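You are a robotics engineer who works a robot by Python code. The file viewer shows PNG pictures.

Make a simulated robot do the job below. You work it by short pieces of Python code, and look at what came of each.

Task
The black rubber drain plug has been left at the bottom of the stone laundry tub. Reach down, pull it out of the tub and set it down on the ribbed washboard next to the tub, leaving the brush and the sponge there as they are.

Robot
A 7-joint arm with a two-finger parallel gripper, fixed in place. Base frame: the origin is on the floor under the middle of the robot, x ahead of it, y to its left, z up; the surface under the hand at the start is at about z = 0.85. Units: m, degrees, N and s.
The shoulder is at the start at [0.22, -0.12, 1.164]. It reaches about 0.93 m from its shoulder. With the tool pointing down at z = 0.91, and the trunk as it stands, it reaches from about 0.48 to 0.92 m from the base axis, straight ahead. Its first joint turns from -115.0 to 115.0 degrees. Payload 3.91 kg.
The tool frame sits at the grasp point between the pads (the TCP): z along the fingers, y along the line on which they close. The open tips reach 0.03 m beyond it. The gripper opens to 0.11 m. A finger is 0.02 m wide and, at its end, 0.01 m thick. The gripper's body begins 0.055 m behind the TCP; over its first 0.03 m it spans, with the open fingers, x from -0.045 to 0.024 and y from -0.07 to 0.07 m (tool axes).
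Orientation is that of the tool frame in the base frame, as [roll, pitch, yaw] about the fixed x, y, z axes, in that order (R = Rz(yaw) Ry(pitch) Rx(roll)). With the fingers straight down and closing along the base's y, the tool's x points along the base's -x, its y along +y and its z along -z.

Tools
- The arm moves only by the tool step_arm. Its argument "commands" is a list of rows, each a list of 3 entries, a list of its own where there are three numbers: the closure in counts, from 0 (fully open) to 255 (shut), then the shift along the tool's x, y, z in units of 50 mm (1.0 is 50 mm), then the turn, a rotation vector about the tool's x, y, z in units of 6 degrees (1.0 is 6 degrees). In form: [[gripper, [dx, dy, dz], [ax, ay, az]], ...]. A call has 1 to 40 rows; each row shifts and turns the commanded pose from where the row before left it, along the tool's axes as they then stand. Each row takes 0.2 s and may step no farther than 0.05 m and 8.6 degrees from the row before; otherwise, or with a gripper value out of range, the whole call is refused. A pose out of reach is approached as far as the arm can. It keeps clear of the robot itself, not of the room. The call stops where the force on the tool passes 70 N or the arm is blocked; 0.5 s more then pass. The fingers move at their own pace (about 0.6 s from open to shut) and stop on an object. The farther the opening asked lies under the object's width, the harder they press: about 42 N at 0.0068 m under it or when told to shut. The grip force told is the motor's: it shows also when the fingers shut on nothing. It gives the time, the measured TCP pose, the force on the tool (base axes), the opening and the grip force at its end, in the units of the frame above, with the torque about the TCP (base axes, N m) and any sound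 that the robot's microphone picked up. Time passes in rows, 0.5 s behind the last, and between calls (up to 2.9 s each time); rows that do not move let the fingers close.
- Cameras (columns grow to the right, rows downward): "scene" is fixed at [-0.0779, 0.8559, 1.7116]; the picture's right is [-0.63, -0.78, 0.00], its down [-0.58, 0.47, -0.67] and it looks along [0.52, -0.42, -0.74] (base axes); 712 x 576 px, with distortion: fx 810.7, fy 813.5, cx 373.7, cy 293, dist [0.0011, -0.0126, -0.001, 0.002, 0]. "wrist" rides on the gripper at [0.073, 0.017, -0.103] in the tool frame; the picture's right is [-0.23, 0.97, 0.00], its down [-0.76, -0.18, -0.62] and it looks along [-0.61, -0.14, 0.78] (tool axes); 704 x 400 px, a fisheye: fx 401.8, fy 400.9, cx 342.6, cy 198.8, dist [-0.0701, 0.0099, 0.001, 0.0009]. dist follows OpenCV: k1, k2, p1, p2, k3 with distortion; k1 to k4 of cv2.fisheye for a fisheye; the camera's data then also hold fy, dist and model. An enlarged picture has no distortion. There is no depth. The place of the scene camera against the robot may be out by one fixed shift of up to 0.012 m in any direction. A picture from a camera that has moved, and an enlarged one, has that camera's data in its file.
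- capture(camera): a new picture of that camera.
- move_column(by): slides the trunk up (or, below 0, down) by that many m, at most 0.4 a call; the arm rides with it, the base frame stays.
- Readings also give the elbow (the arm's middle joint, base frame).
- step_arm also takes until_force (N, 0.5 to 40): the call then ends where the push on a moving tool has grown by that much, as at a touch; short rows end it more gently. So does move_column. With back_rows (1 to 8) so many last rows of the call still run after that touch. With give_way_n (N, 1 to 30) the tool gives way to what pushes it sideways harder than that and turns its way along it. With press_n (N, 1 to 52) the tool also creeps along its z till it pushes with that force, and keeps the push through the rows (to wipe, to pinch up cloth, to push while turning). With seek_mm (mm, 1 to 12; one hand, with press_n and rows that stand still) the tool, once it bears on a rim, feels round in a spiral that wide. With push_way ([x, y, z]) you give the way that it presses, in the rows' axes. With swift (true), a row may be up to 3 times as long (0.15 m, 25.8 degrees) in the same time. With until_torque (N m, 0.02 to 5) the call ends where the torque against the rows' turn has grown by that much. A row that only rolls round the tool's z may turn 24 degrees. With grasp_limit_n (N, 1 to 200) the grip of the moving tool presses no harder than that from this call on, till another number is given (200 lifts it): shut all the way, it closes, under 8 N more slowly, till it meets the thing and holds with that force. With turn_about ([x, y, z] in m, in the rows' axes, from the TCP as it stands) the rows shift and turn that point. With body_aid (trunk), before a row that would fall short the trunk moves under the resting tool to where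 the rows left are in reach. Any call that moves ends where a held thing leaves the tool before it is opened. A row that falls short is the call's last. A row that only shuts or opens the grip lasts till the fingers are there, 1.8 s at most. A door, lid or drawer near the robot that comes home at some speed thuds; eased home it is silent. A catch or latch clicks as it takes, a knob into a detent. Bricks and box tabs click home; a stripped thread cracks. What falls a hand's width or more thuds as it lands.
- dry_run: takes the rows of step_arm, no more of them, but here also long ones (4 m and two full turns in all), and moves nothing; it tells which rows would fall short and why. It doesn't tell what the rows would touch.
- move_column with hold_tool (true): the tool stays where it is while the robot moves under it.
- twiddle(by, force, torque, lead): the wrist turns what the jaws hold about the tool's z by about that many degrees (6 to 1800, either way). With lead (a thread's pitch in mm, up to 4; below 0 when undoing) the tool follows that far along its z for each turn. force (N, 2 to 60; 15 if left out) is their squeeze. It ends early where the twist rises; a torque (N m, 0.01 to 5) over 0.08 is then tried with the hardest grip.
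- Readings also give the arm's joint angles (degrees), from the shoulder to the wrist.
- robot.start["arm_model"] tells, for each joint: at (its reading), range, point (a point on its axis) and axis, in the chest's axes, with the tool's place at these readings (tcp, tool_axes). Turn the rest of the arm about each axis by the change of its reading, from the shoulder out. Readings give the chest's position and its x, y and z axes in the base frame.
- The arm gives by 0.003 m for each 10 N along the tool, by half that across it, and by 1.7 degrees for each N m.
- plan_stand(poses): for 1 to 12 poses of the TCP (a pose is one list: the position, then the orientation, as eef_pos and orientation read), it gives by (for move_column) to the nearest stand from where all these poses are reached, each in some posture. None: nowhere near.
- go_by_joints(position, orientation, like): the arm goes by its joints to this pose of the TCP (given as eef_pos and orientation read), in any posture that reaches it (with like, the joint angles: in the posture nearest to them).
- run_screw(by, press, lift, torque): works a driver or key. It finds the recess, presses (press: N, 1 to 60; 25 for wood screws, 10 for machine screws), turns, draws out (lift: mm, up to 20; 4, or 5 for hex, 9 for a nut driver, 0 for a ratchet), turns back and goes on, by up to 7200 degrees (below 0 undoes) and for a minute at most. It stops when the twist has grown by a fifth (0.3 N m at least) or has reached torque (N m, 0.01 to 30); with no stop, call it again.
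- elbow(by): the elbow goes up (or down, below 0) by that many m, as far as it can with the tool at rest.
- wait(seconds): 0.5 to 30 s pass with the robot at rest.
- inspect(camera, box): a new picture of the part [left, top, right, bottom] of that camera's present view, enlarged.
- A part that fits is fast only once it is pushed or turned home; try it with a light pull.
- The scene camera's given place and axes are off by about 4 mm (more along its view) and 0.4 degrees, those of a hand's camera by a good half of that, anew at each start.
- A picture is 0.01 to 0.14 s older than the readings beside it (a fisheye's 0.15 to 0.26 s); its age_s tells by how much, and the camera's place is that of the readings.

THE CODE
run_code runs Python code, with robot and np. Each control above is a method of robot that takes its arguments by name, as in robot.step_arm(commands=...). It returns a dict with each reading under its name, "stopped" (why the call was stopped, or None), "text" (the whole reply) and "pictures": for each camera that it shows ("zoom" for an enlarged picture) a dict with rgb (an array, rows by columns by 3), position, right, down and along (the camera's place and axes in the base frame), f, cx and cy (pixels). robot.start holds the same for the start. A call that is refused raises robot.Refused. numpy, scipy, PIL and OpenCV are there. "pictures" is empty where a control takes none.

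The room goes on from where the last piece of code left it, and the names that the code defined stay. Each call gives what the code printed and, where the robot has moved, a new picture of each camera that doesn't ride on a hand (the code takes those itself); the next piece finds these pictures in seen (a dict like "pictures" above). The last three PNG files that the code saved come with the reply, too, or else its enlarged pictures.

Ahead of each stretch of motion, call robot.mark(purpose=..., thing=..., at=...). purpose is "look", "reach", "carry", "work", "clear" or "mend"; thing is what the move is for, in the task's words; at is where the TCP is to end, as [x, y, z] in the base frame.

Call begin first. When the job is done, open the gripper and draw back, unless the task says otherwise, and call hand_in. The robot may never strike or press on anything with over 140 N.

Request:
begin()

```text
The code runs in /workdir/runs/start0.
clock: 0.0
eef_pos: [0.5586, 0.3628, 1.075]
orientation: [180.0, -0.1, 180.0]
wrist_force: [-0.2, -1.1, 0.3]
moment: [-0.01, -0.01, 0.02]
finger_gap: 0.11
finger_force: 0.0
joint angles: [-57.5, 41.5, -4.1, 79.9, 3.2, 58.7, 52.7]
elbow: [0.373, 0.118, 1.4243]
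trunk travel left (down, up): [-0.739, 0.251]
chest position: [0.2217, -0.0, 1.1639]
chest axes: [[1.0, 0.0004, -0.0008], [-0.0004, 1.0, -0.0002], [0.0008, 0.0002, 1.0]]
at 0 s; pictures: scene
```

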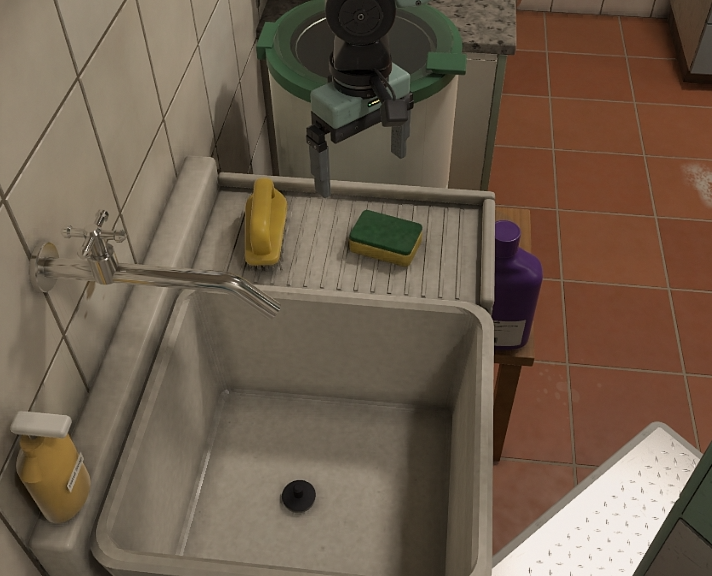

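```python
print(robot.start.keys())
print(robot.start['arm_model'])
from PIL import Image
s=robot.capture(camera='scene'); w=robot.capture(camera='wrist')
print(s['text']); print(w['text'])
for k,v in w['pictures']['wrist'].items():
    if k!='rgb': print(k,v)
for k,v in s['pictures']['scene'].items():
    if k!='rgb': print(k,v)
Image.fromarray(w['pictures']['wrist']['rgb']).save('w0.png')
z=robot.inspect(camera='scene',box=[250,450,350,540])
Image.fromarray(z['pictures']['zoom']['rgb']).save('z0.png')
for k,v in z['pictures']['zoom'].items():
    if k!='rgb': print(k,v)
S0=s['pictures']['scene'];W0=w['pictures']['wrist'];Z0=z['pictures']['zoom']
Image.fromarray(S0['rgb']).resize((1424,1152),Image.LANCZOS).save('s0.png')
```

```text
dict_keys(['stopped', 'text', 'clock', 'eef_pos', 'orientation', 'wrist_force', 'moment', 'finger_gap', 'finger_force', 'joint angles', 'elbow', 'trunk travel left (down, up)', 'chest position', 'chest axes', 'pictures', 'arm_model'])
{'at': [-57.53, 41.54, -4.15, 79.85, 3.23, 58.73, 52.73], 'range': [[-112.0, 112.0], [-18.0, 155.0], [-147.0, 147.0], [2.0, 147.0], [-164.0, 164.0], [-115.0, 115.0], [-172.0, 172.0]], 'point': [[-0.0009, -0.1202, -0.0996], [-0.001, -0.1202, 0.0004], [0.0397, -0.0562, 0.0861], [0.1522, 0.1157, 0.261], [0.2185, 0.2063, 0.2373], [0.3376, 0.3629, 0.118], [0.3377, 0.3629, 0.048]], 'axis': [[0.0008, 0.0002, -1.0], [-0.8437, 0.5369, -0.0006], [0.3554, 0.5593, 0.7489], [-0.8124, 0.5811, -0.0485], [0.5178, 0.6805, -0.5186], [-0.796, 0.6054, -0.0004], [0.0007, 0.0003, -1.0]], 'slides': [False, False, False, False, False, False, False], 'tcp': [0.3378, 0.363, -0.087], 'tool_axes': [[-1.0, -0.0003, -0.0007], [-0.0003, 1.0, 0.0003], [0.0007, 0.0003, -1.0]]}
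taken
taken
position [0.4862 0.3814 1.1782]
right [ 2.283e-01  9.736e-01 -9.000e-04]
down [ 0.762  -0.1782  0.6225]
along [ 0.6059 -0.1428 -0.7826]
f 401.8
cx 342.6
cy 198.8
fy 400.9
dist [-0.0701  0.0099  0.001   0.0009]
model fisheye
age_s 0.219
position [-0.0779  0.8559  1.7116]
right [-0.628  -0.7782  0.    ]
down [-0.5784  0.4668 -0.669 ]
along [ 0.5206 -0.4201 -0.7433]
f 810.7
cx 373.7
cy 293.0
fy 813.5
dist [ 0.0011 -0.0126 -0.001   0.002   0.    ]
model radial
age_s 0.034
position [-0.0779  0.8559  1.7116]
right [-0.628  -0.7782  0.    ]
down [-0.5784  0.4668 -0.669 ]
along [ 0.5206 -0.4201 -0.7433]
f 5204.2
cx 830.3
cy -1005.3
age_s 0.034
at 0 s; pictures: w0.png, z0.png, s0.png
```

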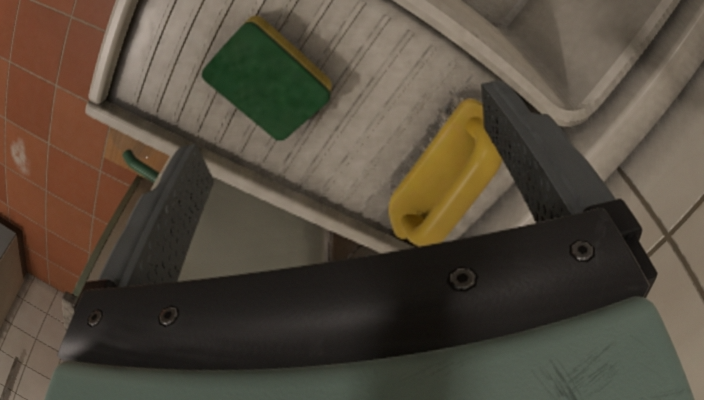

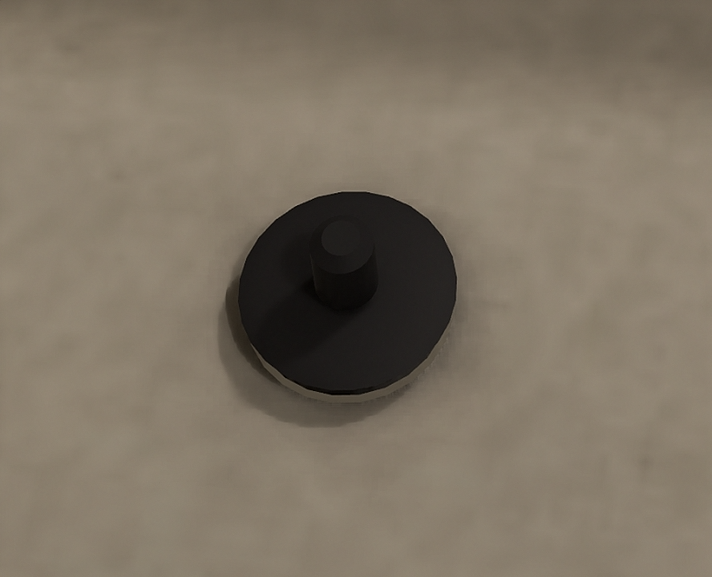

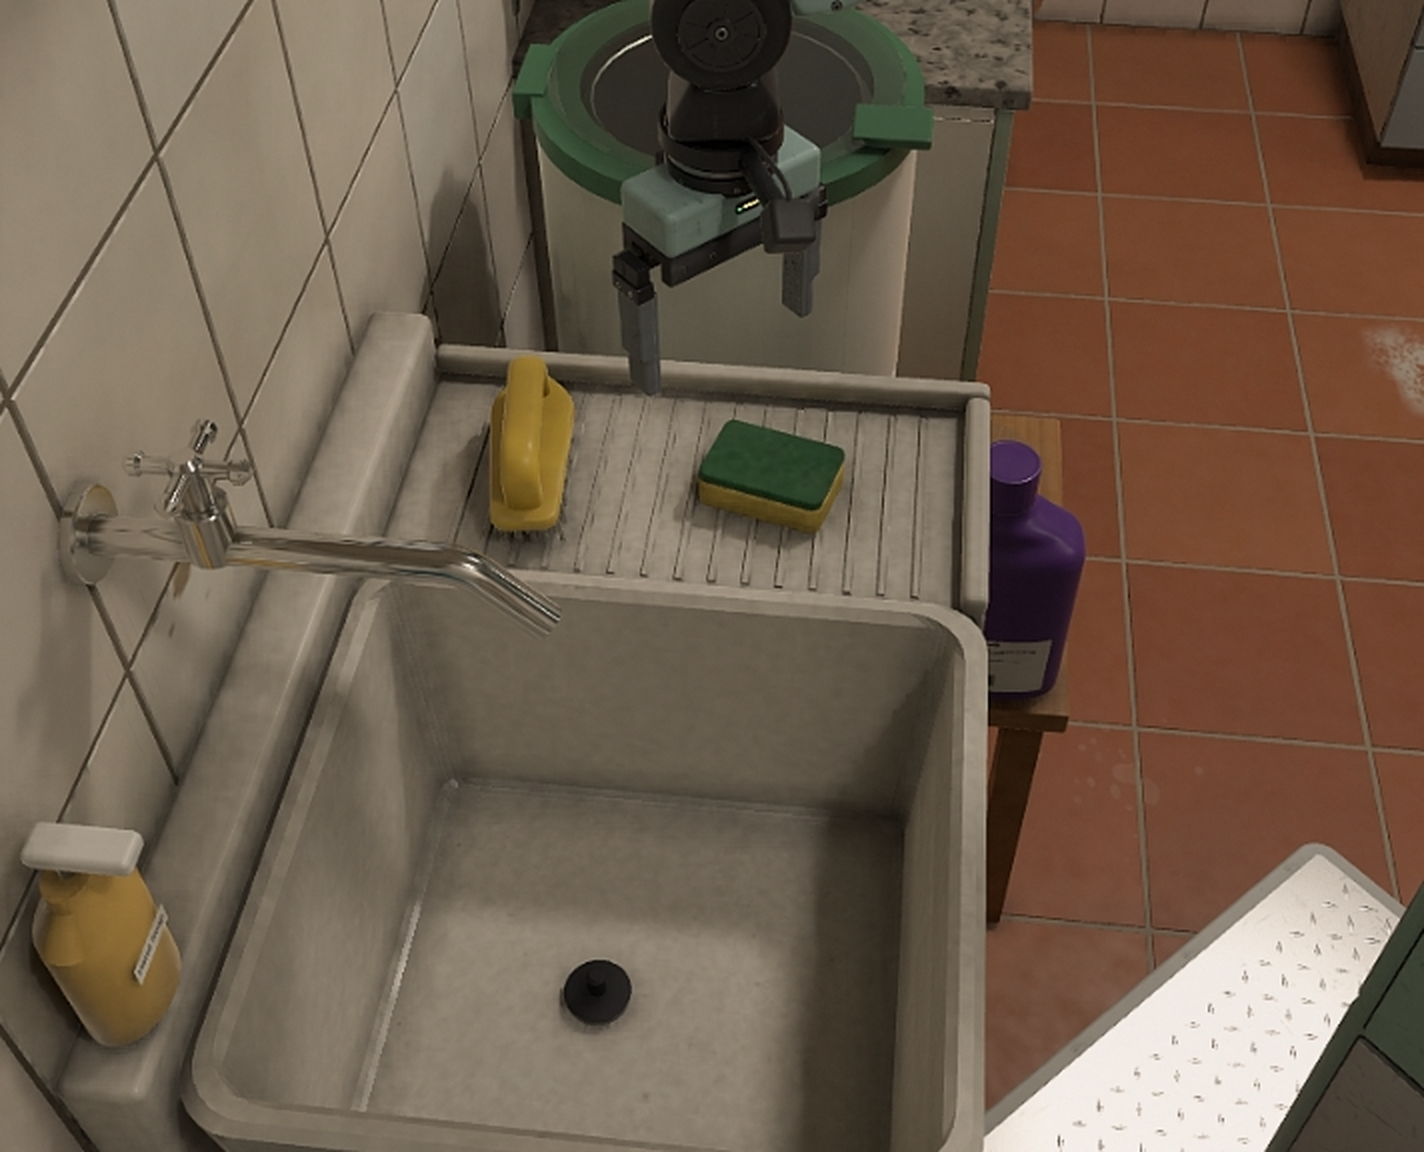

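```python
import cv2
from scipy.spatial.transform import Rotation as Rot
def Kd(c):
    return np.array([[c['f'],0,c['cx']],[0,c.get('fy',c['f']),c['cy']],[0,0,1.]])
def ray(c,u,v):
    p=np.array([[[u,v]]],float)
    if c.get('model')=='fisheye':
        q=cv2.fisheye.undistortPoints(p,Kd(c),np.array(c['dist'],float))[0,0]
    elif c.get('model')=='radial':
        q=cv2.undistortPoints(p,Kd(c),np.array(c['dist'],float))[0,0]
    else:
        q=[(u-c['cx'])/c['f'],(v-c['cy'])/c['f']]
    d=q[0]*np.array(c['right'])+q[1]*np.array(c['down'])+np.array(c['along'])
    return np.array(c['position']),d/np.linalg.norm(d)
def atz(c,u,v,z):
    o,d=ray(c,u,v); return o+d*(z-o[2])/d[2]
def proj(c,P):
    P=np.atleast_2d(np.array(P,float))-np.array(c['position'])
    Q=np.stack([P@np.array(c['right']),P@np.array(c['down']),P@np.array(c['along'])],1)
    if c.get('model')=='fisheye':
        return cv2.fisheye.projectPoints(Q[None],np.zeros(3),np.zeros(3),Kd(c),np.array(c['dist'],float))[0].reshape(-1,2)
    return cv2.projectPoints(Q,np.zeros(3),np.zeros(3),Kd(c),np.array(c.get('dist',[0,0,0,0,0]),float))[0].reshape(-1,2)
def tri(*obs):
    A=np.zeros((3,3));b=np.zeros(3);R=[]
    for c,u,v in obs:
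        o,d=ray(c,u,v);M=np.eye(3)-np.outer(d,d);A+=M;b+=M@o;R.append((o,M))
    P=np.linalg.solve(A,b)
    return P.round(4),[round(float(np.linalg.norm(M@(P-o))),4) for o,M in R]
np.set_printoptions(precision=4,suppress=True)
# sponge top corners
for a,b in [((365,210),(281,141)),((423,224),(203,74)),((410,254),(249,21)),((349,237),(331,92))]:
    print('sponge',tri((S0,*a),(W0,*b)))
print('board corner',tri((S0,494,193),(W0,87,110)))
for n,p in dict(board_fl=(220,178),board_fr=(494,193),rim_fr=(490,312),rim_fl=(185,290),rim_nl=(93,550),rim_nr=(492,575),mid=(318,245)).items():
    print(n,atz(S0,*p,0.85),atz(S0,*p,0.87))
for z in [0.55,0.58,0.6,0.62,0.65]:
    print(z,'plug',atz(S0,298.5,497,z),'floor fl',atz(S0,228,391,z),'fr',atz(S0,451,409,z),'nl',atz(S0,181,553,z))
for k,box in dict(a=[180,150,500,340],b=[20,190,320,340],c=[80,280,510,576]).items():
    z=robot.inspect(camera='scene',box=box)['pictures']['zoom']
    globals()['Z'+k]=z
    Image.fromarray(z['rgb']).save(f'z{k}.png')
```

```text
sponge (array([0.6424, 0.2907, 0.8815]), [0.0007, 0.0007])
sponge (array([0.5616, 0.2471, 0.8857]), [0.001, 0.001])
sponge (array([0.5328, 0.2961, 0.8769]), [0.0004, 0.0004])
sponge (array([0.6095, 0.3447, 0.8819]), [0.0025, 0.0025])
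board corner (array([0.5564, 0.1021, 0.87  ]), [0.0005, 0.0005])
board_fl [0.8804 0.4065 0.85  ] [0.8582 0.4169 0.87  ]
board_fr [0.5718 0.0835 0.85  ] [0.5567 0.1014 0.87  ]
rim_fr [0.3956 0.2647 0.85  ] [0.3846 0.2784 0.87  ]
rim_fl [0.7002 0.5763 0.85  ] [0.6822 0.5828 0.87  ]
rim_nl [0.4232 0.8543 0.85  ] [0.4115 0.8544 0.87  ]
rim_nr [0.1239 0.5277 0.85  ] [0.1193 0.5353 0.87  ]
mid [0.654  0.3734 0.85  ] [0.637  0.3846 0.87  ]
0.55 plug [0.4751 0.562  0.55  ] floor fl [0.717  0.5405 0.55  ] fr [0.446  0.2636 0.55  ] nl [0.5105 0.7528 0.55  ]
0.58 plug [0.4608 0.5696 0.58  ] floor fl [0.6964 0.5487 0.58  ] fr [0.4325 0.2789 0.58  ] nl [0.4953 0.7554 0.58  ]
0.6 plug [0.4513 0.5747 0.6   ] floor fl [0.6828 0.5541 0.6   ] fr [0.4235 0.2891 0.6   ] nl [0.4852 0.7572 0.6   ]
0.62 plug [0.4417 0.5797 0.62  ] floor fl [0.6691 0.5595 0.62  ] fr [0.4144 0.2993 0.62  ] nl [0.475 0.759 0.62 ]
0.65 plug [0.4274 0.5873 0.65  ] floor fl [0.6485 0.5677 0.65  ] fr [0.4009 0.3146 0.65  ] nl [0.4598 0.7616 0.65  ]
at 0 s; pictures: za.png, zb.png, zc.png
```

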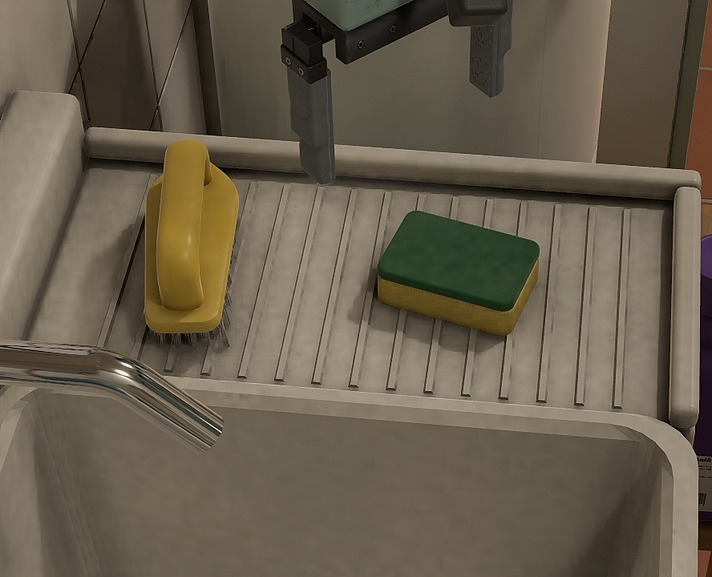

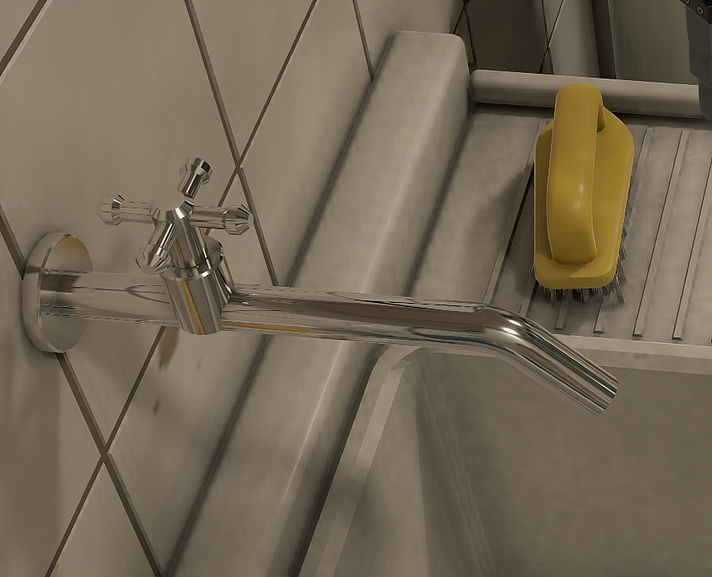

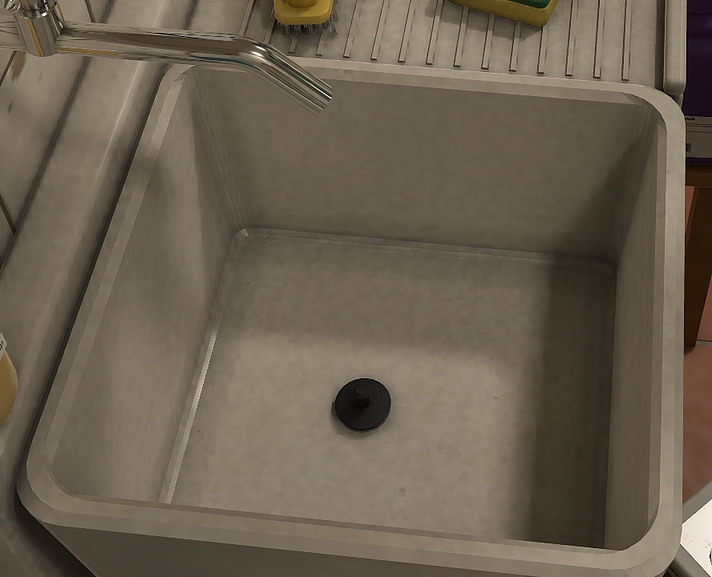

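```python
p1=atz(S0,220,174,0.87);p2=atz(S0,494,193,0.87)
th=np.arctan2(*(p1-p2)[[1,0]]);print(np.degrees(th))
p1=atz(S0,494,200,0.87);p2=atz(S0,493,303,0.87);print(np.degrees(np.arctan2(*(p2-p1)[[1,0]]))-90)
p1=atz(S0,493,330,0.85);p2=atz(S0,492,560,0.85);print(np.degrees(np.arctan2(*(p2-p1)[[1,0]]))-90)
th=np.radians(45.5)
A=np.array([np.cos(th),np.sin(th),0]);B=np.array([-np.sin(th),np.cos(th),0]);ZZ=np.array([0,0,1.])
M=np.stack([A,B,ZZ])
ab=lambda P:(M@np.array(P)).round(4)
xy=lambda q:M.T@np.array(q)
print('cam',ab(S0['position']),'tcp',ab(robot.start['eef_pos']),'shoulder',ab([0.22,-0.12,1.164]))
for n,p in dict(far_in=(420,84),far_out=(420,70),left_in=(120,250),left_out=(99,250),near_in=(330,523),near_out=(330,550),right_in=(658,300),right_out=(684,300)).items():
    print(n,ab(atz(Zc,*p,0.85)))
for z in [0.6,0.62,0.64,0.66]:
    print(z,[ab(atz(Zc,*p,z)) for p in [(245,236),(612,268),(172,500),(603,540),(362,408)]])
# wall: ledge top
for z in [0.88,0.9,0.92]:
    print('ledge',z,[ab(atz(S0,*p,z)) for p in [(187,157),(214,158),(31,543),(70,550)]])
for n,p in dict(flange=(52,292),valve=(200,305),knob=(178,212),bend=(492,325),tip=(607,397)).items():
    o,d=ray(Zb,*p)
    print(n,[ab(o+d*(b-o@B)/(d@B)) for b in [0.05,0.09,0.13]])
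print('rim corner',tri((S0,183,293),(W0,569,124)))
print('brush',[ab(atz(Za,*p,0.87)) for p in [(147,330),(220,333),(238,195),(150,190)]])
print('sponge',[ab(atz(Za,*p,0.882)) for p in [(410,210),(540,242),(512,308),(378,270)]])
print('ribs',[ab(atz(Za,*p,0.852)) for p in [(105,345),(150,178),(618,407),(627,210),(280,380),(318,188)]])
```

```text
45.028756607782206
45.085321877499524
45.26932884487587
cam [0.5559 0.6555 1.7116] tcp [ 0.6503 -0.1441  1.075 ] shoulder [ 0.0686 -0.241   1.164 ]
far_in [ 0.6871 -0.0948  0.85  ]
far_out [ 0.6893 -0.1108  0.85  ]
left_in [0.8953 0.0973 0.85  ]
left_out [0.9115 0.0989 0.85  ]
near_in [0.6958 0.2962 0.85  ]
near_out [0.6926 0.3142 0.85  ]
right_in [0.4813 0.1019 0.85  ]
right_out [0.4619 0.1    0.85  ]
0.6 [array([ 0.8736, -0.0934,  0.6   ]), array([ 0.5053, -0.0912,  0.6   ]), array([0.8762, 0.185 , 0.6   ]), array([0.5032, 0.1841, 0.6   ]), array([0.7263, 0.0825, 0.6   ])]
0.62 [array([ 0.8679, -0.08  ,  0.62  ]), array([ 0.5062, -0.0777,  0.62  ]), array([0.8705, 0.1935, 0.62  ]), array([0.5041, 0.1925, 0.62  ]), array([0.7233, 0.0928, 0.62  ])]
0.64 [array([ 0.8621, -0.0665,  0.64  ]), array([ 0.5071, -0.0643,  0.64  ]), array([0.8647, 0.2019, 0.64  ]), array([0.5051, 0.201 , 0.64  ]), array([0.7202, 0.1031, 0.64  ])]
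0.66 [array([ 0.8564, -0.053 ,  0.66  ]), array([ 0.508 , -0.0509,  0.66  ]), array([0.8589, 0.2104, 0.66  ]), array([0.506 , 0.2095, 0.66  ]), array([0.7171, 0.1134, 0.66  ])]
ledge 0.88 [array([ 0.96  , -0.3546,  0.88  ]), array([ 0.9157, -0.3564,  0.88  ]), array([0.9634, 0.3086, 0.88  ]), array([0.9185, 0.312 , 0.88  ])]
ledge 0.9 [array([ 0.9503, -0.3303,  0.9   ]), array([ 0.907, -0.332,  0.9  ]), array([0.9536, 0.3169, 0.9   ]), array([0.9098, 0.3202, 0.9   ])]
ledge 0.92 [array([ 0.9406, -0.306 ,  0.92  ]), array([ 0.8984, -0.3077,  0.92  ]), array([0.9438, 0.3253, 0.92  ]), array([0.901 , 0.3285, 0.92  ])]
flange [array([0.9995, 0.05  , 1.0392]), array([0.9702, 0.09  , 1.0837]), array([0.9409, 0.13  , 1.1281])]
valve [array([0.926 , 0.05  , 1.0376]), array([0.9016, 0.09  , 1.0821]), array([0.8771, 0.13  , 1.1267])]
knob [array([0.9205, 0.05  , 1.1003]), array([0.8964, 0.09  , 1.1407]), array([0.8723, 0.13  , 1.1811])]
bend [array([0.7821, 0.05  , 1.0385]), array([0.7672, 0.09  , 1.083 ]), array([0.7522, 0.13  , 1.1274])]
tip [array([0.7306, 0.05  , 0.9915]), array([0.7191, 0.09  , 1.0391]), array([0.7076, 0.13  , 1.0866])]
rim corner (array([0.7026, 0.5791, 0.8425]), [0.0008, 0.0008])
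brush [array([ 0.819 , -0.1367,  0.87  ]), array([ 0.7713, -0.1386,  0.87  ]), array([ 0.7823, -0.2718,  0.87  ]), array([ 0.8445, -0.271 ,  0.87  ])]
sponge [array([ 0.6598, -0.2549,  0.882 ]), array([ 0.5697, -0.2318,  0.882 ]), array([ 0.5842, -0.1679,  0.882 ]), array([ 0.6746, -0.1945,  0.882 ])]
ribs [array([ 0.8493, -0.1374,  0.852 ]), array([ 0.8532, -0.3035,  0.852 ]), array([ 0.5119, -0.1157,  0.852 ]), array([ 0.5109, -0.3028,  0.852 ]), array([ 0.73  , -0.1177,  0.852 ]), array([ 0.7315, -0.3046,  0.852 ])]
at 0 s; pictures: none, as the robot has not moved
```

```python
from scipy.interpolate import CubicSpline, PchipInterpolator
from scipy.optimize import least_squares
def Rof(o): return Rot.from_euler('xyz',o,degrees=True).as_matrix()
def Rtool(az,tilt):
    return Rot.from_euler('z',az,degrees=True).as_matrix()@Rot.from_euler('y',-tilt,degrees=True).as_matrix()@np.diag([-1.,1,-1])
def rows_for(p0,R0,poses,grips):
    rows=[];p=np.array(p0,float);R=R0
    for (q,Q),g in zip(poses,grips):
        d=R.T@(q-p)/0.05; r=np.degrees(Rot.from_matrix(R.T@Q).as_rotvec())/6
        rows.append([int(round(g)),[round(float(x),4) for x in d],[round(float(x),4) for x in r]]);p=q;R=Q
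    return rows
cnt=lambda gap:255*(1-gap/0.11)
am=robot.start['arm_model']
def fk(q,chest):
    T=np.eye(4);pts=[]
    for i in range(7):
        p=np.array(am['point'][i]);ax=np.array(am['axis'][i]);ax/=np.linalg.norm(ax)
        pts.append(T[:3,:3]@p+T[:3,3])
        R=Rot.from_rotvec(ax*np.radians(q[i]-am['at'][i])).as_matrix()
        E=np.eye(4);E[:3,:3]=R;E[:3,3]=p-R@p;T=T@E
    return T[:3,:3]@np.array(am['tcp'])+T[:3,3]+chest,T[:3,:3]@np.array(am['tool_axes']).T,np.array(pts)+chest
def ik(p,R,q0,chest):
    def f(q):
        a,b,_=fk(q,chest);return np.r_[(a-p)*100,Rot.from_matrix(b.T@R).as_rotvec()*30,0.01*(q[2]+4)]
    return least_squares(f,q0).x
def seg(a,b,n): return np.linspace(a,b,n)
def box(x,y,z,n=5): return np.array([[i,j,k] for i in np.linspace(*x,n) for j in np.linspace(*y,n) for k in np.linspace(*z,n)])
HAND=np.vstack([box((-.01,.01),(-.05,.05),(-.055,.03)),box((-.045,.024),(-.07,.07),(-.11,-.055)),box((.05,.10),(-.005,.04),(-.14,-.085))])
TAP=np.vstack([seg([.96,.1,1.095],[.763,.1,1.095],20),seg([.763,.1,1.095],[.712,.1,1.047],8)])@M
ring=lambda z,i:np.vstack([seg([.481+i,-.095+i,z],[.895-i,-.095+i,z],40),seg([.481+i,.296-i,z],[.895-i,.296-i,z],40),seg([.481+i,-.095+i,z],[.481+i,.296-i,z],40),seg([.895-i,-.095+i,z],[.895-i,.296-i,z],40)])@M
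TUB=np.vstack([ring(z,0.005+(0.85-z)*0.07) for z in np.arange(0.85,0.63,-0.02)])
SP=box((.565,.68),(-.26,-.16),(.85,.885))@M; BR=box((.765,.85),(-.285,-.13),(.85,.93))@M
from scipy.spatial.distance import cdist
def check(poses,q,chest):
    for i,(p,R) in enumerate(poses):
        q=ik(p,R,q,chest);a,_,pts=fk(q,chest)
        H=HAND@R.T+p; arm=np.vstack([seg(pts[3],pts[5],12),seg(pts[5],p-0.11*R[:,2],5)])
        o=[]
        for n,O,r in [('tap',TAP,.013),('tub',TUB,0),('sponge',SP,0),('brush',BR,0)]:
            o.append(f"{n} {cdist(H,O).min()-r:.3f}/{cdist(arm,O).min()-r-0.055:.3f}")
        print(i,ab(p),q.round(0),round(np.linalg.norm(a-p),4),*o)
def bez(P,t):
    P=[np.array(x,float) for x in P]
    while len(P)>1:P=[(1-t)*a+t*b for a,b in zip(P[:-1],P[1:])]
    return P[0]
sm=lambda t:(lambda u:u*u*(3-2*u))(np.clip(t,0,1))
st=robot.start;p0=np.array(st['eef_pos']);R0=Rof(st['orientation'])
AZ,TILT=72,30
end=xy([0.675,0.076,0.765])
N=22
ts=sm(np.arange(1,N+1)/N)
poses=[(bez([p0,xy([0.60,-0.02,1.03]),xy([0.625,0.05,0.92]),end],t),Rtool(AZ*sm((i+1)/(N*0.75)),TILT*sm((i+1)/(N*0.85)))) for i,t in enumerate(ts)]
rows1=rows_for(p0,R0,poses,[cnt(0.05)]*N)
check(poses,np.array(st['joint angles']),np.array(st['chest position']))
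print(max(np.linalg.norm(r[1]) for r in rows1),max(np.linalg.norm(r[2])*6 for r in rows1))
print(robot.dry_run(commands=rows1)['text'])
for z in [0.69,0.67,0.65]:
    ex=[(xy([0.712,0.095,z]),Rtool(AZ,TILT))]
    check(ex,np.array([-70,100,-4,45,0,10,0]),np.array(st['chest position']))
    print(robot.dry_run(commands=rows_for(p0,R0,poses+ex,[139]*(N+1)))['text'])
```

```text
0 [ 0.6494 -0.1419  1.0742] [-58.  41.  -4.  80.   3.  58.  53.] 0.0 tap 0.180/0.213 tub 0.194/0.283 sponge 0.159/0.245 brush 0.137/0.225
1 [ 0.6469 -0.1355  1.0718] [-59.  41.  -4.  81.   2.  57.  52.] 0.0 tap 0.173/0.207 tub 0.192/0.280 sponge 0.157/0.243 brush 0.138/0.224
2 [ 0.6432 -0.1257  1.0677] [-60.  41.  -4.  83.   1.  55.  50.] 0.0 tap 0.164/0.198 tub 0.188/0.274 sponge 0.153/0.240 brush 0.140/0.222
3 [ 0.6388 -0.1129  1.0618] [-62.  41.  -4.  85.   0.  53.  48.] 0.0 tap 0.152/0.186 tub 0.181/0.267 sponge 0.147/0.236 brush 0.144/0.221
4 [ 0.6342 -0.098   1.0539] [-64.  40.  -4.  86.  -1.  49.  46.] 0.0 tap 0.140/0.173 tub 0.173/0.259 sponge 0.140/0.231 brush 0.151/0.220
5 [ 0.63   -0.0815  1.044 ] [-66.  41.  -4.  88.  -3.  46.  43.] 0.0 tap 0.127/0.158 tub 0.163/0.248 sponge 0.133/0.226 brush 0.155/0.218
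6 [ 0.6264 -0.0642  1.0318] [-68.  41.  -4.  90.  -5.  41.  40.] 0.0 tap 0.108/0.143 tub 0.151/0.237 sponge 0.126/0.220 brush 0.156/0.216
7 [ 0.624  -0.0466  1.0174] [-70.  42.  -4.  92.  -6.  37.  37.] 0.0 tap 0.087/0.128 tub 0.136/0.224 sponge 0.121/0.212 brush 0.151/0.214
8 [ 0.6229 -0.0293  1.0007] [-71.  43.  -4.  94.  -7.  31.  34.] 0.0 tap 0.071/0.114 tub 0.120/0.210 sponge 0.117/0.204 brush 0.145/0.211
9 [ 0.6232 -0.0127  0.9819] [-73.  45.  -4.  94.  -8.  26.  30.] 0.0 tap 0.063/0.102 tub 0.104/0.194 sponge 0.117/0.195 brush 0.142/0.206
10 [0.625  0.0027 0.9612] [-74.  47.  -4.  95.  -8.  20.  26.] 0.0 tap 0.065/0.092 tub 0.091/0.178 sponge 0.122/0.185 brush 0.143/0.201
11 [0.6283 0.0169 0.9391] [-75.  50.  -4.  95.  -7.  15.  20.] 0.0 tap 0.075/0.085 tub 0.082/0.160 sponge 0.131/0.174 brush 0.147/0.194
12 [0.6327 0.0294 0.9158] [-75.  53.  -4.  94.  -3.  10.  13.] 0.0 tap 0.084/0.082 tub 0.080/0.142 sponge 0.131/0.165 brush 0.146/0.188
13 [0.6381 0.0404 0.892 ] [-75.  56.  -4.  92.   6.   7.   0.] 0.0 tap 0.091/0.083 tub 0.079/0.123 sponge 0.127/0.157 brush 0.144/0.182
14 [0.6441 0.0496 0.8683] [-75.  60.  -4.  90.  27.   4. -23.] 0.0 tap 0.099/0.088 tub 0.055/0.107 sponge 0.129/0.151 brush 0.145/0.178
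15 [0.6504 0.0573 0.8453] [-76.  63.  -4.  87.  66.   2. -63.] 0.0 tap 0.108/0.094 tub 0.039/0.094 sponge 0.129/0.148 brush 0.149/0.176
16 [0.6567 0.0634 0.8238] [-76.  67.  -4.  85. 103.   2. -99.] 0.0 tap 0.120/0.099 tub 0.033/0.086 sponge 0.129/0.147 brush 0.151/0.176
17 [0.6625 0.0682 0.8045] [ -76.   70.   -4.   81.  118.    2. -114.] 0.0 tap 0.132/0.104 tub 0.029/0.082 sponge 0.132/0.146 brush 0.153/0.176
18 [0.6676 0.0717 0.7882] [ -76.   73.   -4.   78.  114.    2. -110.] 0.0 tap 0.144/0.107 tub 0.025/0.078 sponge 0.136/0.146 brush 0.154/0.175
19 [0.6715 0.0741 0.7758] [-76.  75.  -4.  76. 104.   2. -99.] 0.0 tap 0.153/0.109 tub 0.028/0.076 sponge 0.138/0.144 brush 0.154/0.174
20 [0.6741 0.0755 0.7678] [-76.  76.  -4.  74.  95.   2. -91.] 0.0 tap 0.160/0.111 tub 0.030/0.075 sponge 0.140/0.144 brush 0.155/0.174
21 [0.675 0.076 0.765] [-76.  77.  -4.  74.  92.   2. -87.] 0.0 tap 0.162/0.112 tub 0.031/0.074 sponge 0.140/0.144 brush 0.155/0.174
0.5361478993710598 6.952550090434444
every row is in reach
0 [0.712 0.095 0.69 ] [-75.  93.  -4.  47.  11.  10.  -6.] 0.0 tap 0.227/0.134 tub 0.062/0.056 sponge 0.176/0.130 brush 0.165/0.173
every row is in reach
0 [0.712 0.095 0.67 ] [-75.  97.  -4.  42.  10.  11.  -5.] 0.0 tap 0.247/0.150 tub 0.061/0.040 sponge 0.186/0.123 brush 0.171/0.174
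every row is in reach
0 [0.712 0.095 0.65 ] [-75. 102.  -4.  36.   8.  13.  -3.] 0.0 tap 0.267/0.167 tub 0.059/0.022 sponge 0.197/0.115 brush 0.179/0.176
every row is in reach
at 0 s; pictures: scene
```

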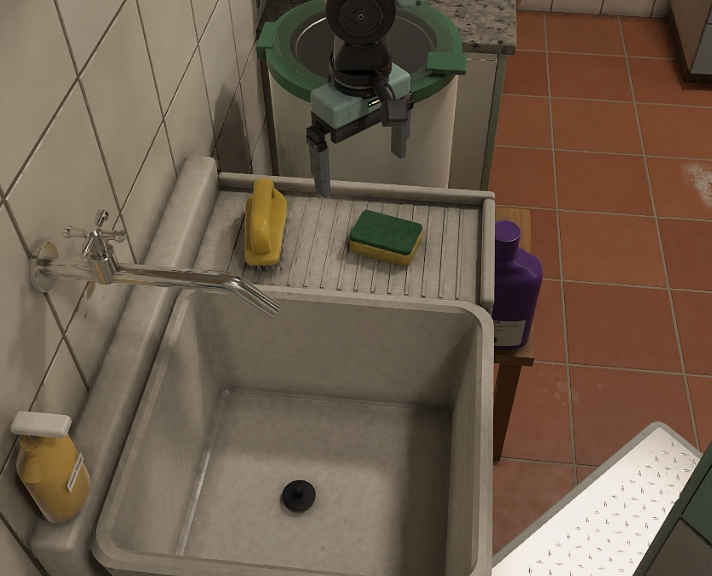

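```python
def check(poses,q,chest,lab=''):
    for i,(p,R) in enumerate(poses):
        q=ik(p,R,q,chest);a,_,pts=fk(q,chest)
        H=HAND@R.T+p; arm=np.vstack([seg(pts[3],pts[4],5),seg(pts[4],pts[5],12),seg(pts[5],p-0.11*R[:,2],5)])
        o=[]
        for n,O,r in [('tap',TAP,.013),('tub',TUB,0),('sponge',SP,0),('brush',BR,0)]:
            o.append(f"{n} {cdist(H,O).min()-r:.3f}/{cdist(arm,O).min()-r-0.055:.3f}")
        print(lab,i,ab(p),q.round(0),round(np.linalg.norm(a-p),4),*o)
ch=np.array(st['chest position'])
for zf,pl in [(0.61,[0.725,0.088]),(0.635,[0.721,0.10])]:
  for dz in [0,-0.06,-0.12]:
    for tilt in [20,25,30,35]:
        R=Rtool(AZ,tilt);p=xy([*pl,zf+0.02])-0.03*R[:,2]
        check([(p,R)],np.array([-70,100,-4,45,0,10,0]),ch+[0,0,dz],f'{zf} {dz} {tilt}')
z=robot.inspect(camera='scene',box=[270,0,470,200])['pictures']['zoom'];Zg=z
Image.fromarray(z['rgb']).save('zg.png')
z=robot.inspect(camera='scene',box=[270,473,328,520])['pictures']['zoom'];Zp=z
Image.fromarray((255*(z['rgb']/255.)**0.55).astype(np.uint8)).save('zp.png');print({k:v for k,v in z.items() if k!='rgb'})
```

```text
0.61 0 20 0 [0.7158 0.0834 0.6582] [-73. 110.  -4.  12.   5.  38.  -0.] 0.0009 tap 0.258/0.139 tub 0.077/0.041 sponge 0.182/0.109 brush 0.168/0.159
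0.61 0 25 0 [0.7137 0.0823 0.6572] [-73. 101.  -4.  33.   8.  21.  -3.] 0.0 tap 0.259/0.143 tub 0.068/0.051 sponge 0.182/0.117 brush 0.167/0.161
0.61 0 30 0 [0.7116 0.0813 0.656 ] [-74.  99.  -4.  42.  13.  10.  -9.] 0.0 tap 0.262/0.155 tub 0.059/0.042 sponge 0.182/0.115 brush 0.165/0.166
0.61 0 35 0 [0.7096 0.0803 0.6546] [-74.  98.  -4.  47. -94.  -2.  98.] 0.0 tap 0.266/0.167 tub 0.051/0.029 sponge 0.183/0.111 brush 0.165/0.171
0.61 -0.06 20 0 [0.7158 0.0834 0.6582] [-74.  92.  -4.  41.   7.  27.  -3.] 0.0 tap 0.258/0.127 tub 0.077/0.065 sponge 0.182/0.125 brush 0.168/0.159
0.61 -0.06 25 0 [0.7137 0.0823 0.6572] [-74.  89.  -4.  49.  10.  17.  -6.] 0.0 tap 0.259/0.138 tub 0.068/0.057 sponge 0.182/0.123 brush 0.167/0.161
0.61 -0.06 30 0 [0.7116 0.0813 0.656 ] [-74.  88.  -4.  55.  20.   7. -16.] 0.0 tap 0.262/0.150 tub 0.059/0.046 sponge 0.182/0.118 brush 0.165/0.166
0.61 -0.06 35 0 [0.7096 0.0803 0.6546] [-74.  87.  -4.  60. -46.  -3.  50.] 0.0 tap 0.266/0.163 tub 0.051/0.032 sponge 0.183/0.113 brush 0.165/0.171
0.61 -0.12 20 0 [0.7158 0.0834 0.6582] [-74.  82.  -4.  51.   7.  26.  -4.] 0.0 tap 0.258/0.126 tub 0.077/0.066 sponge 0.182/0.127 brush 0.168/0.159
0.61 -0.12 25 0 [0.7137 0.0823 0.6572] [-74.  80.  -4.  58.  10.  17.  -7.] 0.0 tap 0.259/0.137 tub 0.068/0.057 sponge 0.182/0.123 brush 0.167/0.161
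0.61 -0.12 30 0 [0.7116 0.0813 0.656 ] [-74.  79.  -4.  64.  20.   8. -17.] 0.0 tap 0.262/0.150 tub 0.059/0.045 sponge 0.182/0.119 brush 0.165/0.166
0.61 -0.12 35 0 [0.7096 0.0803 0.6546] [-74.  78.  -4.  68. -54.  -3.  58.] 0.0 tap 0.266/0.164 tub 0.051/0.032 sponge 0.183/0.113 brush 0.165/0.171
0.635 0 20 0 [0.7118 0.0954 0.6832] [-74. 100.  -4.  29.   5.  31.  -0.] 0.0 tap 0.232/0.111 tub 0.076/0.073 sponge 0.181/0.138 brush 0.168/0.171
0.635 0 25 0 [0.7097 0.0943 0.6822] [-75.  96.  -4.  40.   7.  19.  -2.] 0.0 tap 0.233/0.122 tub 0.066/0.067 sponge 0.179/0.138 brush 0.168/0.172
0.635 0 30 0 [0.7076 0.0933 0.681 ] [-75.  94.  -4.  47.  12.   9.  -7.] 0.0 tap 0.236/0.135 tub 0.057/0.055 sponge 0.179/0.134 brush 0.167/0.175
0.635 0 35 0 [0.7056 0.0923 0.6796] [-75.  93.  -4.  52. -64.  -1.  70.] 0.0 tap 0.241/0.150 tub 0.049/0.041 sponge 0.180/0.128 brush 0.166/0.178
0.635 -0.06 20 0 [0.7118 0.0954 0.6832] [-75.  88.  -4.  45.   6.  27.  -2.] 0.0 tap 0.232/0.107 tub 0.076/0.080 sponge 0.181/0.145 brush 0.168/0.171
0.635 -0.06 25 0 [0.7097 0.0943 0.6822] [-75.  86.  -4.  53.   9.  17.  -4.] 0.0 tap 0.233/0.120 tub 0.066/0.070 sponge 0.179/0.141 brush 0.168/0.172
0.635 -0.06 30 0 [0.7076 0.0933 0.681 ] [-75.  84.  -4.  58.  15.   8. -11.] 0.0 tap 0.236/0.133 tub 0.057/0.057 sponge 0.179/0.135 brush 0.167/0.175
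0.635 -0.06 35 0 [0.7056 0.0923 0.6796] [-76.  84.  -4.  63. -43.  -2.  48.] 0.0 tap 0.241/0.148 tub 0.049/0.041 sponge 0.180/0.129 brush 0.166/0.178
0.635 -0.12 20 0 [0.7118 0.0954 0.6832] [-75.  79.  -4.  54.   6.  27.  -2.] 0.0 tap 0.232/0.107 tub 0.076/0.080 sponge 0.181/0.145 brush 0.168/0.171
0.635 -0.12 25 0 [0.7097 0.0943 0.6822] [-75.  77.  -4.  60.   8.  18.  -4.] 0.0 tap 0.233/0.120 tub 0.066/0.069 sponge 0.179/0.141 brush 0.168/0.172
0.635 -0.12 30 0 [0.7076 0.0933 0.681 ] [-76.  76.  -4.  66.  14.   8. -10.] 0.0 tap 0.236/0.135 tub 0.057/0.056 sponge 0.179/0.135 brush 0.167/0.175
0.635 -0.12 35 0 [0.7056 0.0923 0.6796] [-76.  75.  -4.  70. -71.  -2.  76.] 0.0 tap 0.241/0.150 tub 0.049/0.040 sponge 0.180/0.129 brush 0.166/0.178
{'position': array([-0.0779,  0.8559,  1.7116]), 'right': array([-0.628 , -0.7782,  0.    ]), 'down': array([-0.5784,  0.4668, -0.669 ]), 'along': array([ 0.5206, -0.4201, -0.7433]), 'f': 9914.3, 'cx': 1271.7, 'cy': -2194.1, 'age_s': 0.034}
at 0 s; pictures: zg.png, zp.png
```

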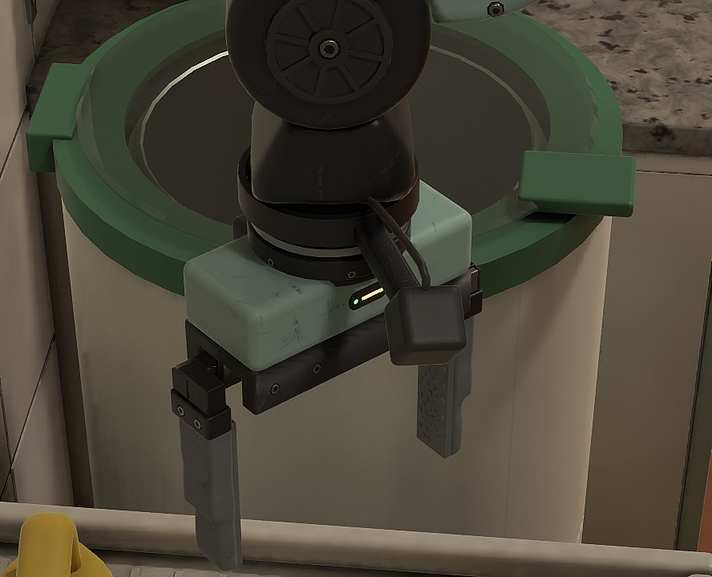

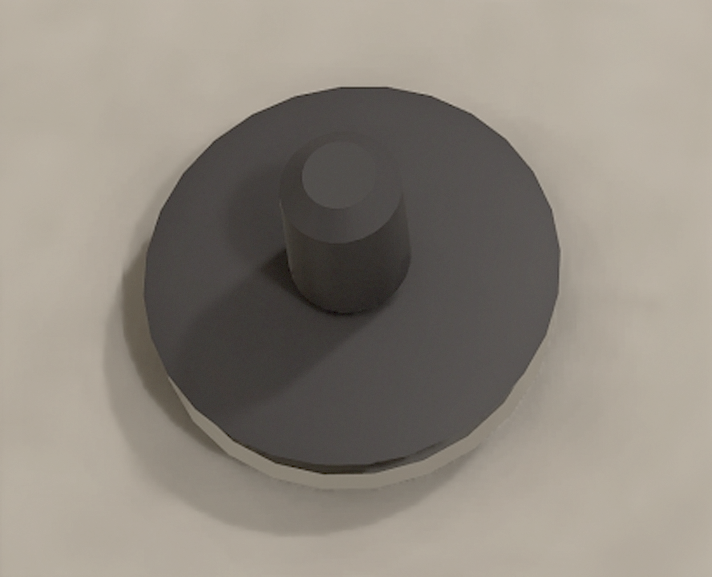

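```python
AZ,TILT=72,24
end=xy([0.688,0.083,0.765])
N=22
ts=sm(np.arange(1,N+1)/N)
tl=PchipInterpolator([0,0.1,0.45,0.72,1],[0,1.5,15,19,TILT])
poses=[(bez([p0,xy([0.585,-0.02,1.03]),xy([0.63,0.06,0.92]),end],t),Rtool(AZ*sm((i+1)/(N*0.8)),float(tl((i+1)/N)))) for i,t in enumerate(ts)]
rows1=rows_for(p0,R0,poses,[cnt(0.05)]*N)
check(poses,np.array(st['joint angles']),ch)
print(max(np.linalg.norm(r[1]) for r in rows1),max(np.linalg.norm(r[2])*6 for r in rows1))
print(robot.dry_run(commands=rows1)['text'])
# finger tips in scene zoom, for calibration
tips=np.array([[0,0.06,0.03],[0,-0.06,0.03]])@R0.T+p0
print(proj(Zg,tips),proj(W0,tips))
```

```text
0 [ 0.6491 -0.1419  1.0742] [-58.  41.  -4.  81.   3.  58.  53.] 0.0 tap 0.180/0.213 tub 0.194/0.283 sponge 0.159/0.245 brush 0.137/0.225
 1 [ 0.6459 -0.1355  1.0718] [-59.  41.  -4.  82.   2.  56.  52.] 0.0 tap 0.174/0.207 tub 0.192/0.280 sponge 0.157/0.243 brush 0.138/0.224
 2 [ 0.6412 -0.1256  1.0677] [-60.  41.  -4.  83.   1.  55.  51.] 0.0 tap 0.164/0.198 tub 0.187/0.274 sponge 0.153/0.240 brush 0.141/0.223
 3 [ 0.6357 -0.1127  1.0618] [-62.  40.  -4.  86.  -1.  52.  50.] 0.0 tap 0.153/0.187 tub 0.181/0.267 sponge 0.147/0.236 brush 0.146/0.223
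 4 [ 0.63   -0.0975  1.0539] [-64.  40.  -4.  88.  -2.  48.  49.] 0.0 tap 0.140/0.174 tub 0.173/0.258 sponge 0.140/0.232 brush 0.153/0.222
 5 [ 0.625  -0.0806  1.044 ] [-66.  40.  -4.  90.  -4.  45.  47.] 0.0 tap 0.128/0.159 tub 0.163/0.248 sponge 0.133/0.227 brush 0.159/0.222
 6 [ 0.621  -0.0628  1.0318] [-69.  40.  -4.  92.  -6.  40.  45.] 0.0 tap 0.110/0.144 tub 0.151/0.237 sponge 0.127/0.221 brush 0.162/0.221
 7 [ 0.6187 -0.0445  1.0174] [-71.  41.  -4.  93.  -8.  36.  43.] 0.0 tap 0.089/0.129 tub 0.136/0.225 sponge 0.122/0.214 brush 0.159/0.219
 8 [ 0.6181 -0.0264  1.0007] [-72.  43.  -4.  94.  -9.  32.  39.] 0.0 tap 0.071/0.114 tub 0.120/0.211 sponge 0.120/0.206 brush 0.153/0.215
 9 [ 0.6196 -0.009   0.9819] [-74.  45.  -4.  93.  -9.  29.  35.] 0.0 tap 0.060/0.099 tub 0.105/0.197 sponge 0.121/0.199 brush 0.150/0.210
 10 [0.6229 0.0074 0.9612] [-74.  48.  -4.  92.  -7.  26.  29.] 0.0 tap 0.059/0.086 tub 0.093/0.182 sponge 0.126/0.191 brush 0.150/0.203
 11 [0.628  0.0223 0.9391] [-75.  51.  -4.  90.  -5.  23.  23.] 0.0 tap 0.065/0.074 tub 0.085/0.167 sponge 0.135/0.183 brush 0.152/0.196
 12 [0.6344 0.0356 0.9158] [-76.  55.  -4.  88.  -2.  21.  16.] 0.0 tap 0.068/0.066 tub 0.084/0.152 sponge 0.141/0.177 brush 0.146/0.189
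 13 [0.6419 0.0472 0.892 ] [-76.  58.  -4.  85.   1.  20.   9.] 0.0 tap 0.070/0.062 tub 0.090/0.137 sponge 0.138/0.171 brush 0.144/0.182
 14 [0.6499 0.0569 0.8683] [-76.  62.  -4.  81.   5.  19.   3.] 0.0 tap 0.078/0.060 tub 0.076/0.125 sponge 0.140/0.167 brush 0.147/0.177
 15 [0.6581 0.0648 0.8453] [-76.  66.  -4.  77.   7.  18.  -2.] 0.0 tap 0.088/0.059 tub 0.062/0.116 sponge 0.143/0.164 brush 0.152/0.173
 16 [0.666  0.071  0.8238] [-76.  69.  -4.  74.   9.  17.  -5.] 0.0 tap 0.103/0.059 tub 0.056/0.109 sponge 0.145/0.164 brush 0.154/0.172
 17 [0.6732 0.0757 0.8045] [-76.  73.  -4.  70.  10.  17.  -6.] 0.0 tap 0.118/0.060 tub 0.056/0.104 sponge 0.146/0.164 brush 0.155/0.172
 18 [0.6793 0.0791 0.7882] [-76.  75.  -4.  67.  10.  16.  -6.] 0.0 tap 0.132/0.064 tub 0.054/0.101 sponge 0.149/0.164 brush 0.155/0.172
 19 [0.684  0.0813 0.7758] [-76.  77.  -4.  65.  10.  15.  -6.] 0.0 tap 0.143/0.070 tub 0.053/0.100 sponge 0.150/0.163 brush 0.155/0.171
 20 [0.687  0.0826 0.7678] [-75.  79.  -4.  64.  10.  14.  -6.] 0.0 tap 0.151/0.075 tub 0.052/0.100 sponge 0.151/0.162 brush 0.155/0.171
 21 [0.688 0.083 0.765] [-75.  79.  -4.  64.  11.  13.  -7.] 0.0 tap 0.154/0.079 tub 0.052/0.098 sponge 0.151/0.160 brush 0.155/0.171
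0.5513055232808756 6.3466173825117265
every row is in reach
[[221.2555 555.856 ]
 [435.2388 445.439 ]] [[491.0331 107.3409]
 [199.7779 166.0072]]
at 0 s; pictures: scene
```

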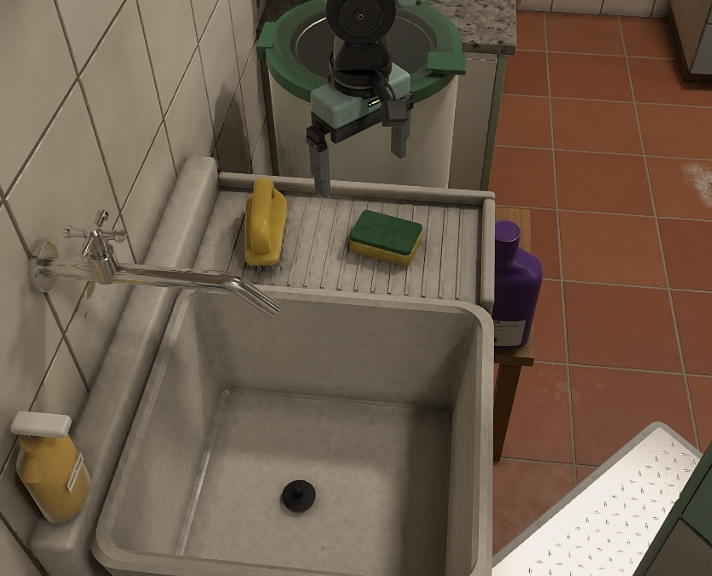

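```python
robot.mark(purpose='reach',thing='black rubber drain plug',at=[float(x) for x in end])
r=robot.step_arm(commands=rows1);print(r['text'])
W1=robot.capture(camera='wrist')['pictures']['wrist']
Image.fromarray(W1['rgb']).resize((1408,800),Image.LANCZOS).save('w1.png')
print(end,Rot.from_matrix(poses[-1][1]).as_euler('xyz',degrees=True))
Z1=robot.inspect(camera='scene',box=[230,370,430,530])['pictures']['zoom']
Image.fromarray(Z1['rgb']).save('z1.png')
```

```text
clock: 5.3
eef_pos: [0.4248, 0.5499, 0.7648]
orientation: [-180.0, 24.1, -108.0]
wrist_force: [0.9, -0.2, -0.1]
moment: [0.03, 0.0, -0.04]
finger_gap: 0.0503
finger_force: 0.1
joint angles: [-69.7, 79.2, 6.7, 63.9, -23.9, 13.9, 19.5]
elbow: [0.3463, 0.2421, 1.2008]
joints allow a turn about the tool's z of: [220.0, -220.0]
trunk travel left (down, up): [-0.739, 0.251]
chest position: [0.2215, 0.0002, 1.164]
chest axes: [[1.0, 0.0, -0.0007], [0.0, 1.0, -0.0005], [0.0007, 0.0005, 1.0]]
[0.423  0.5489 0.765 ] [-180.   24. -108.]
at 5 s; pictures: scene, w1.png, z1.png
```

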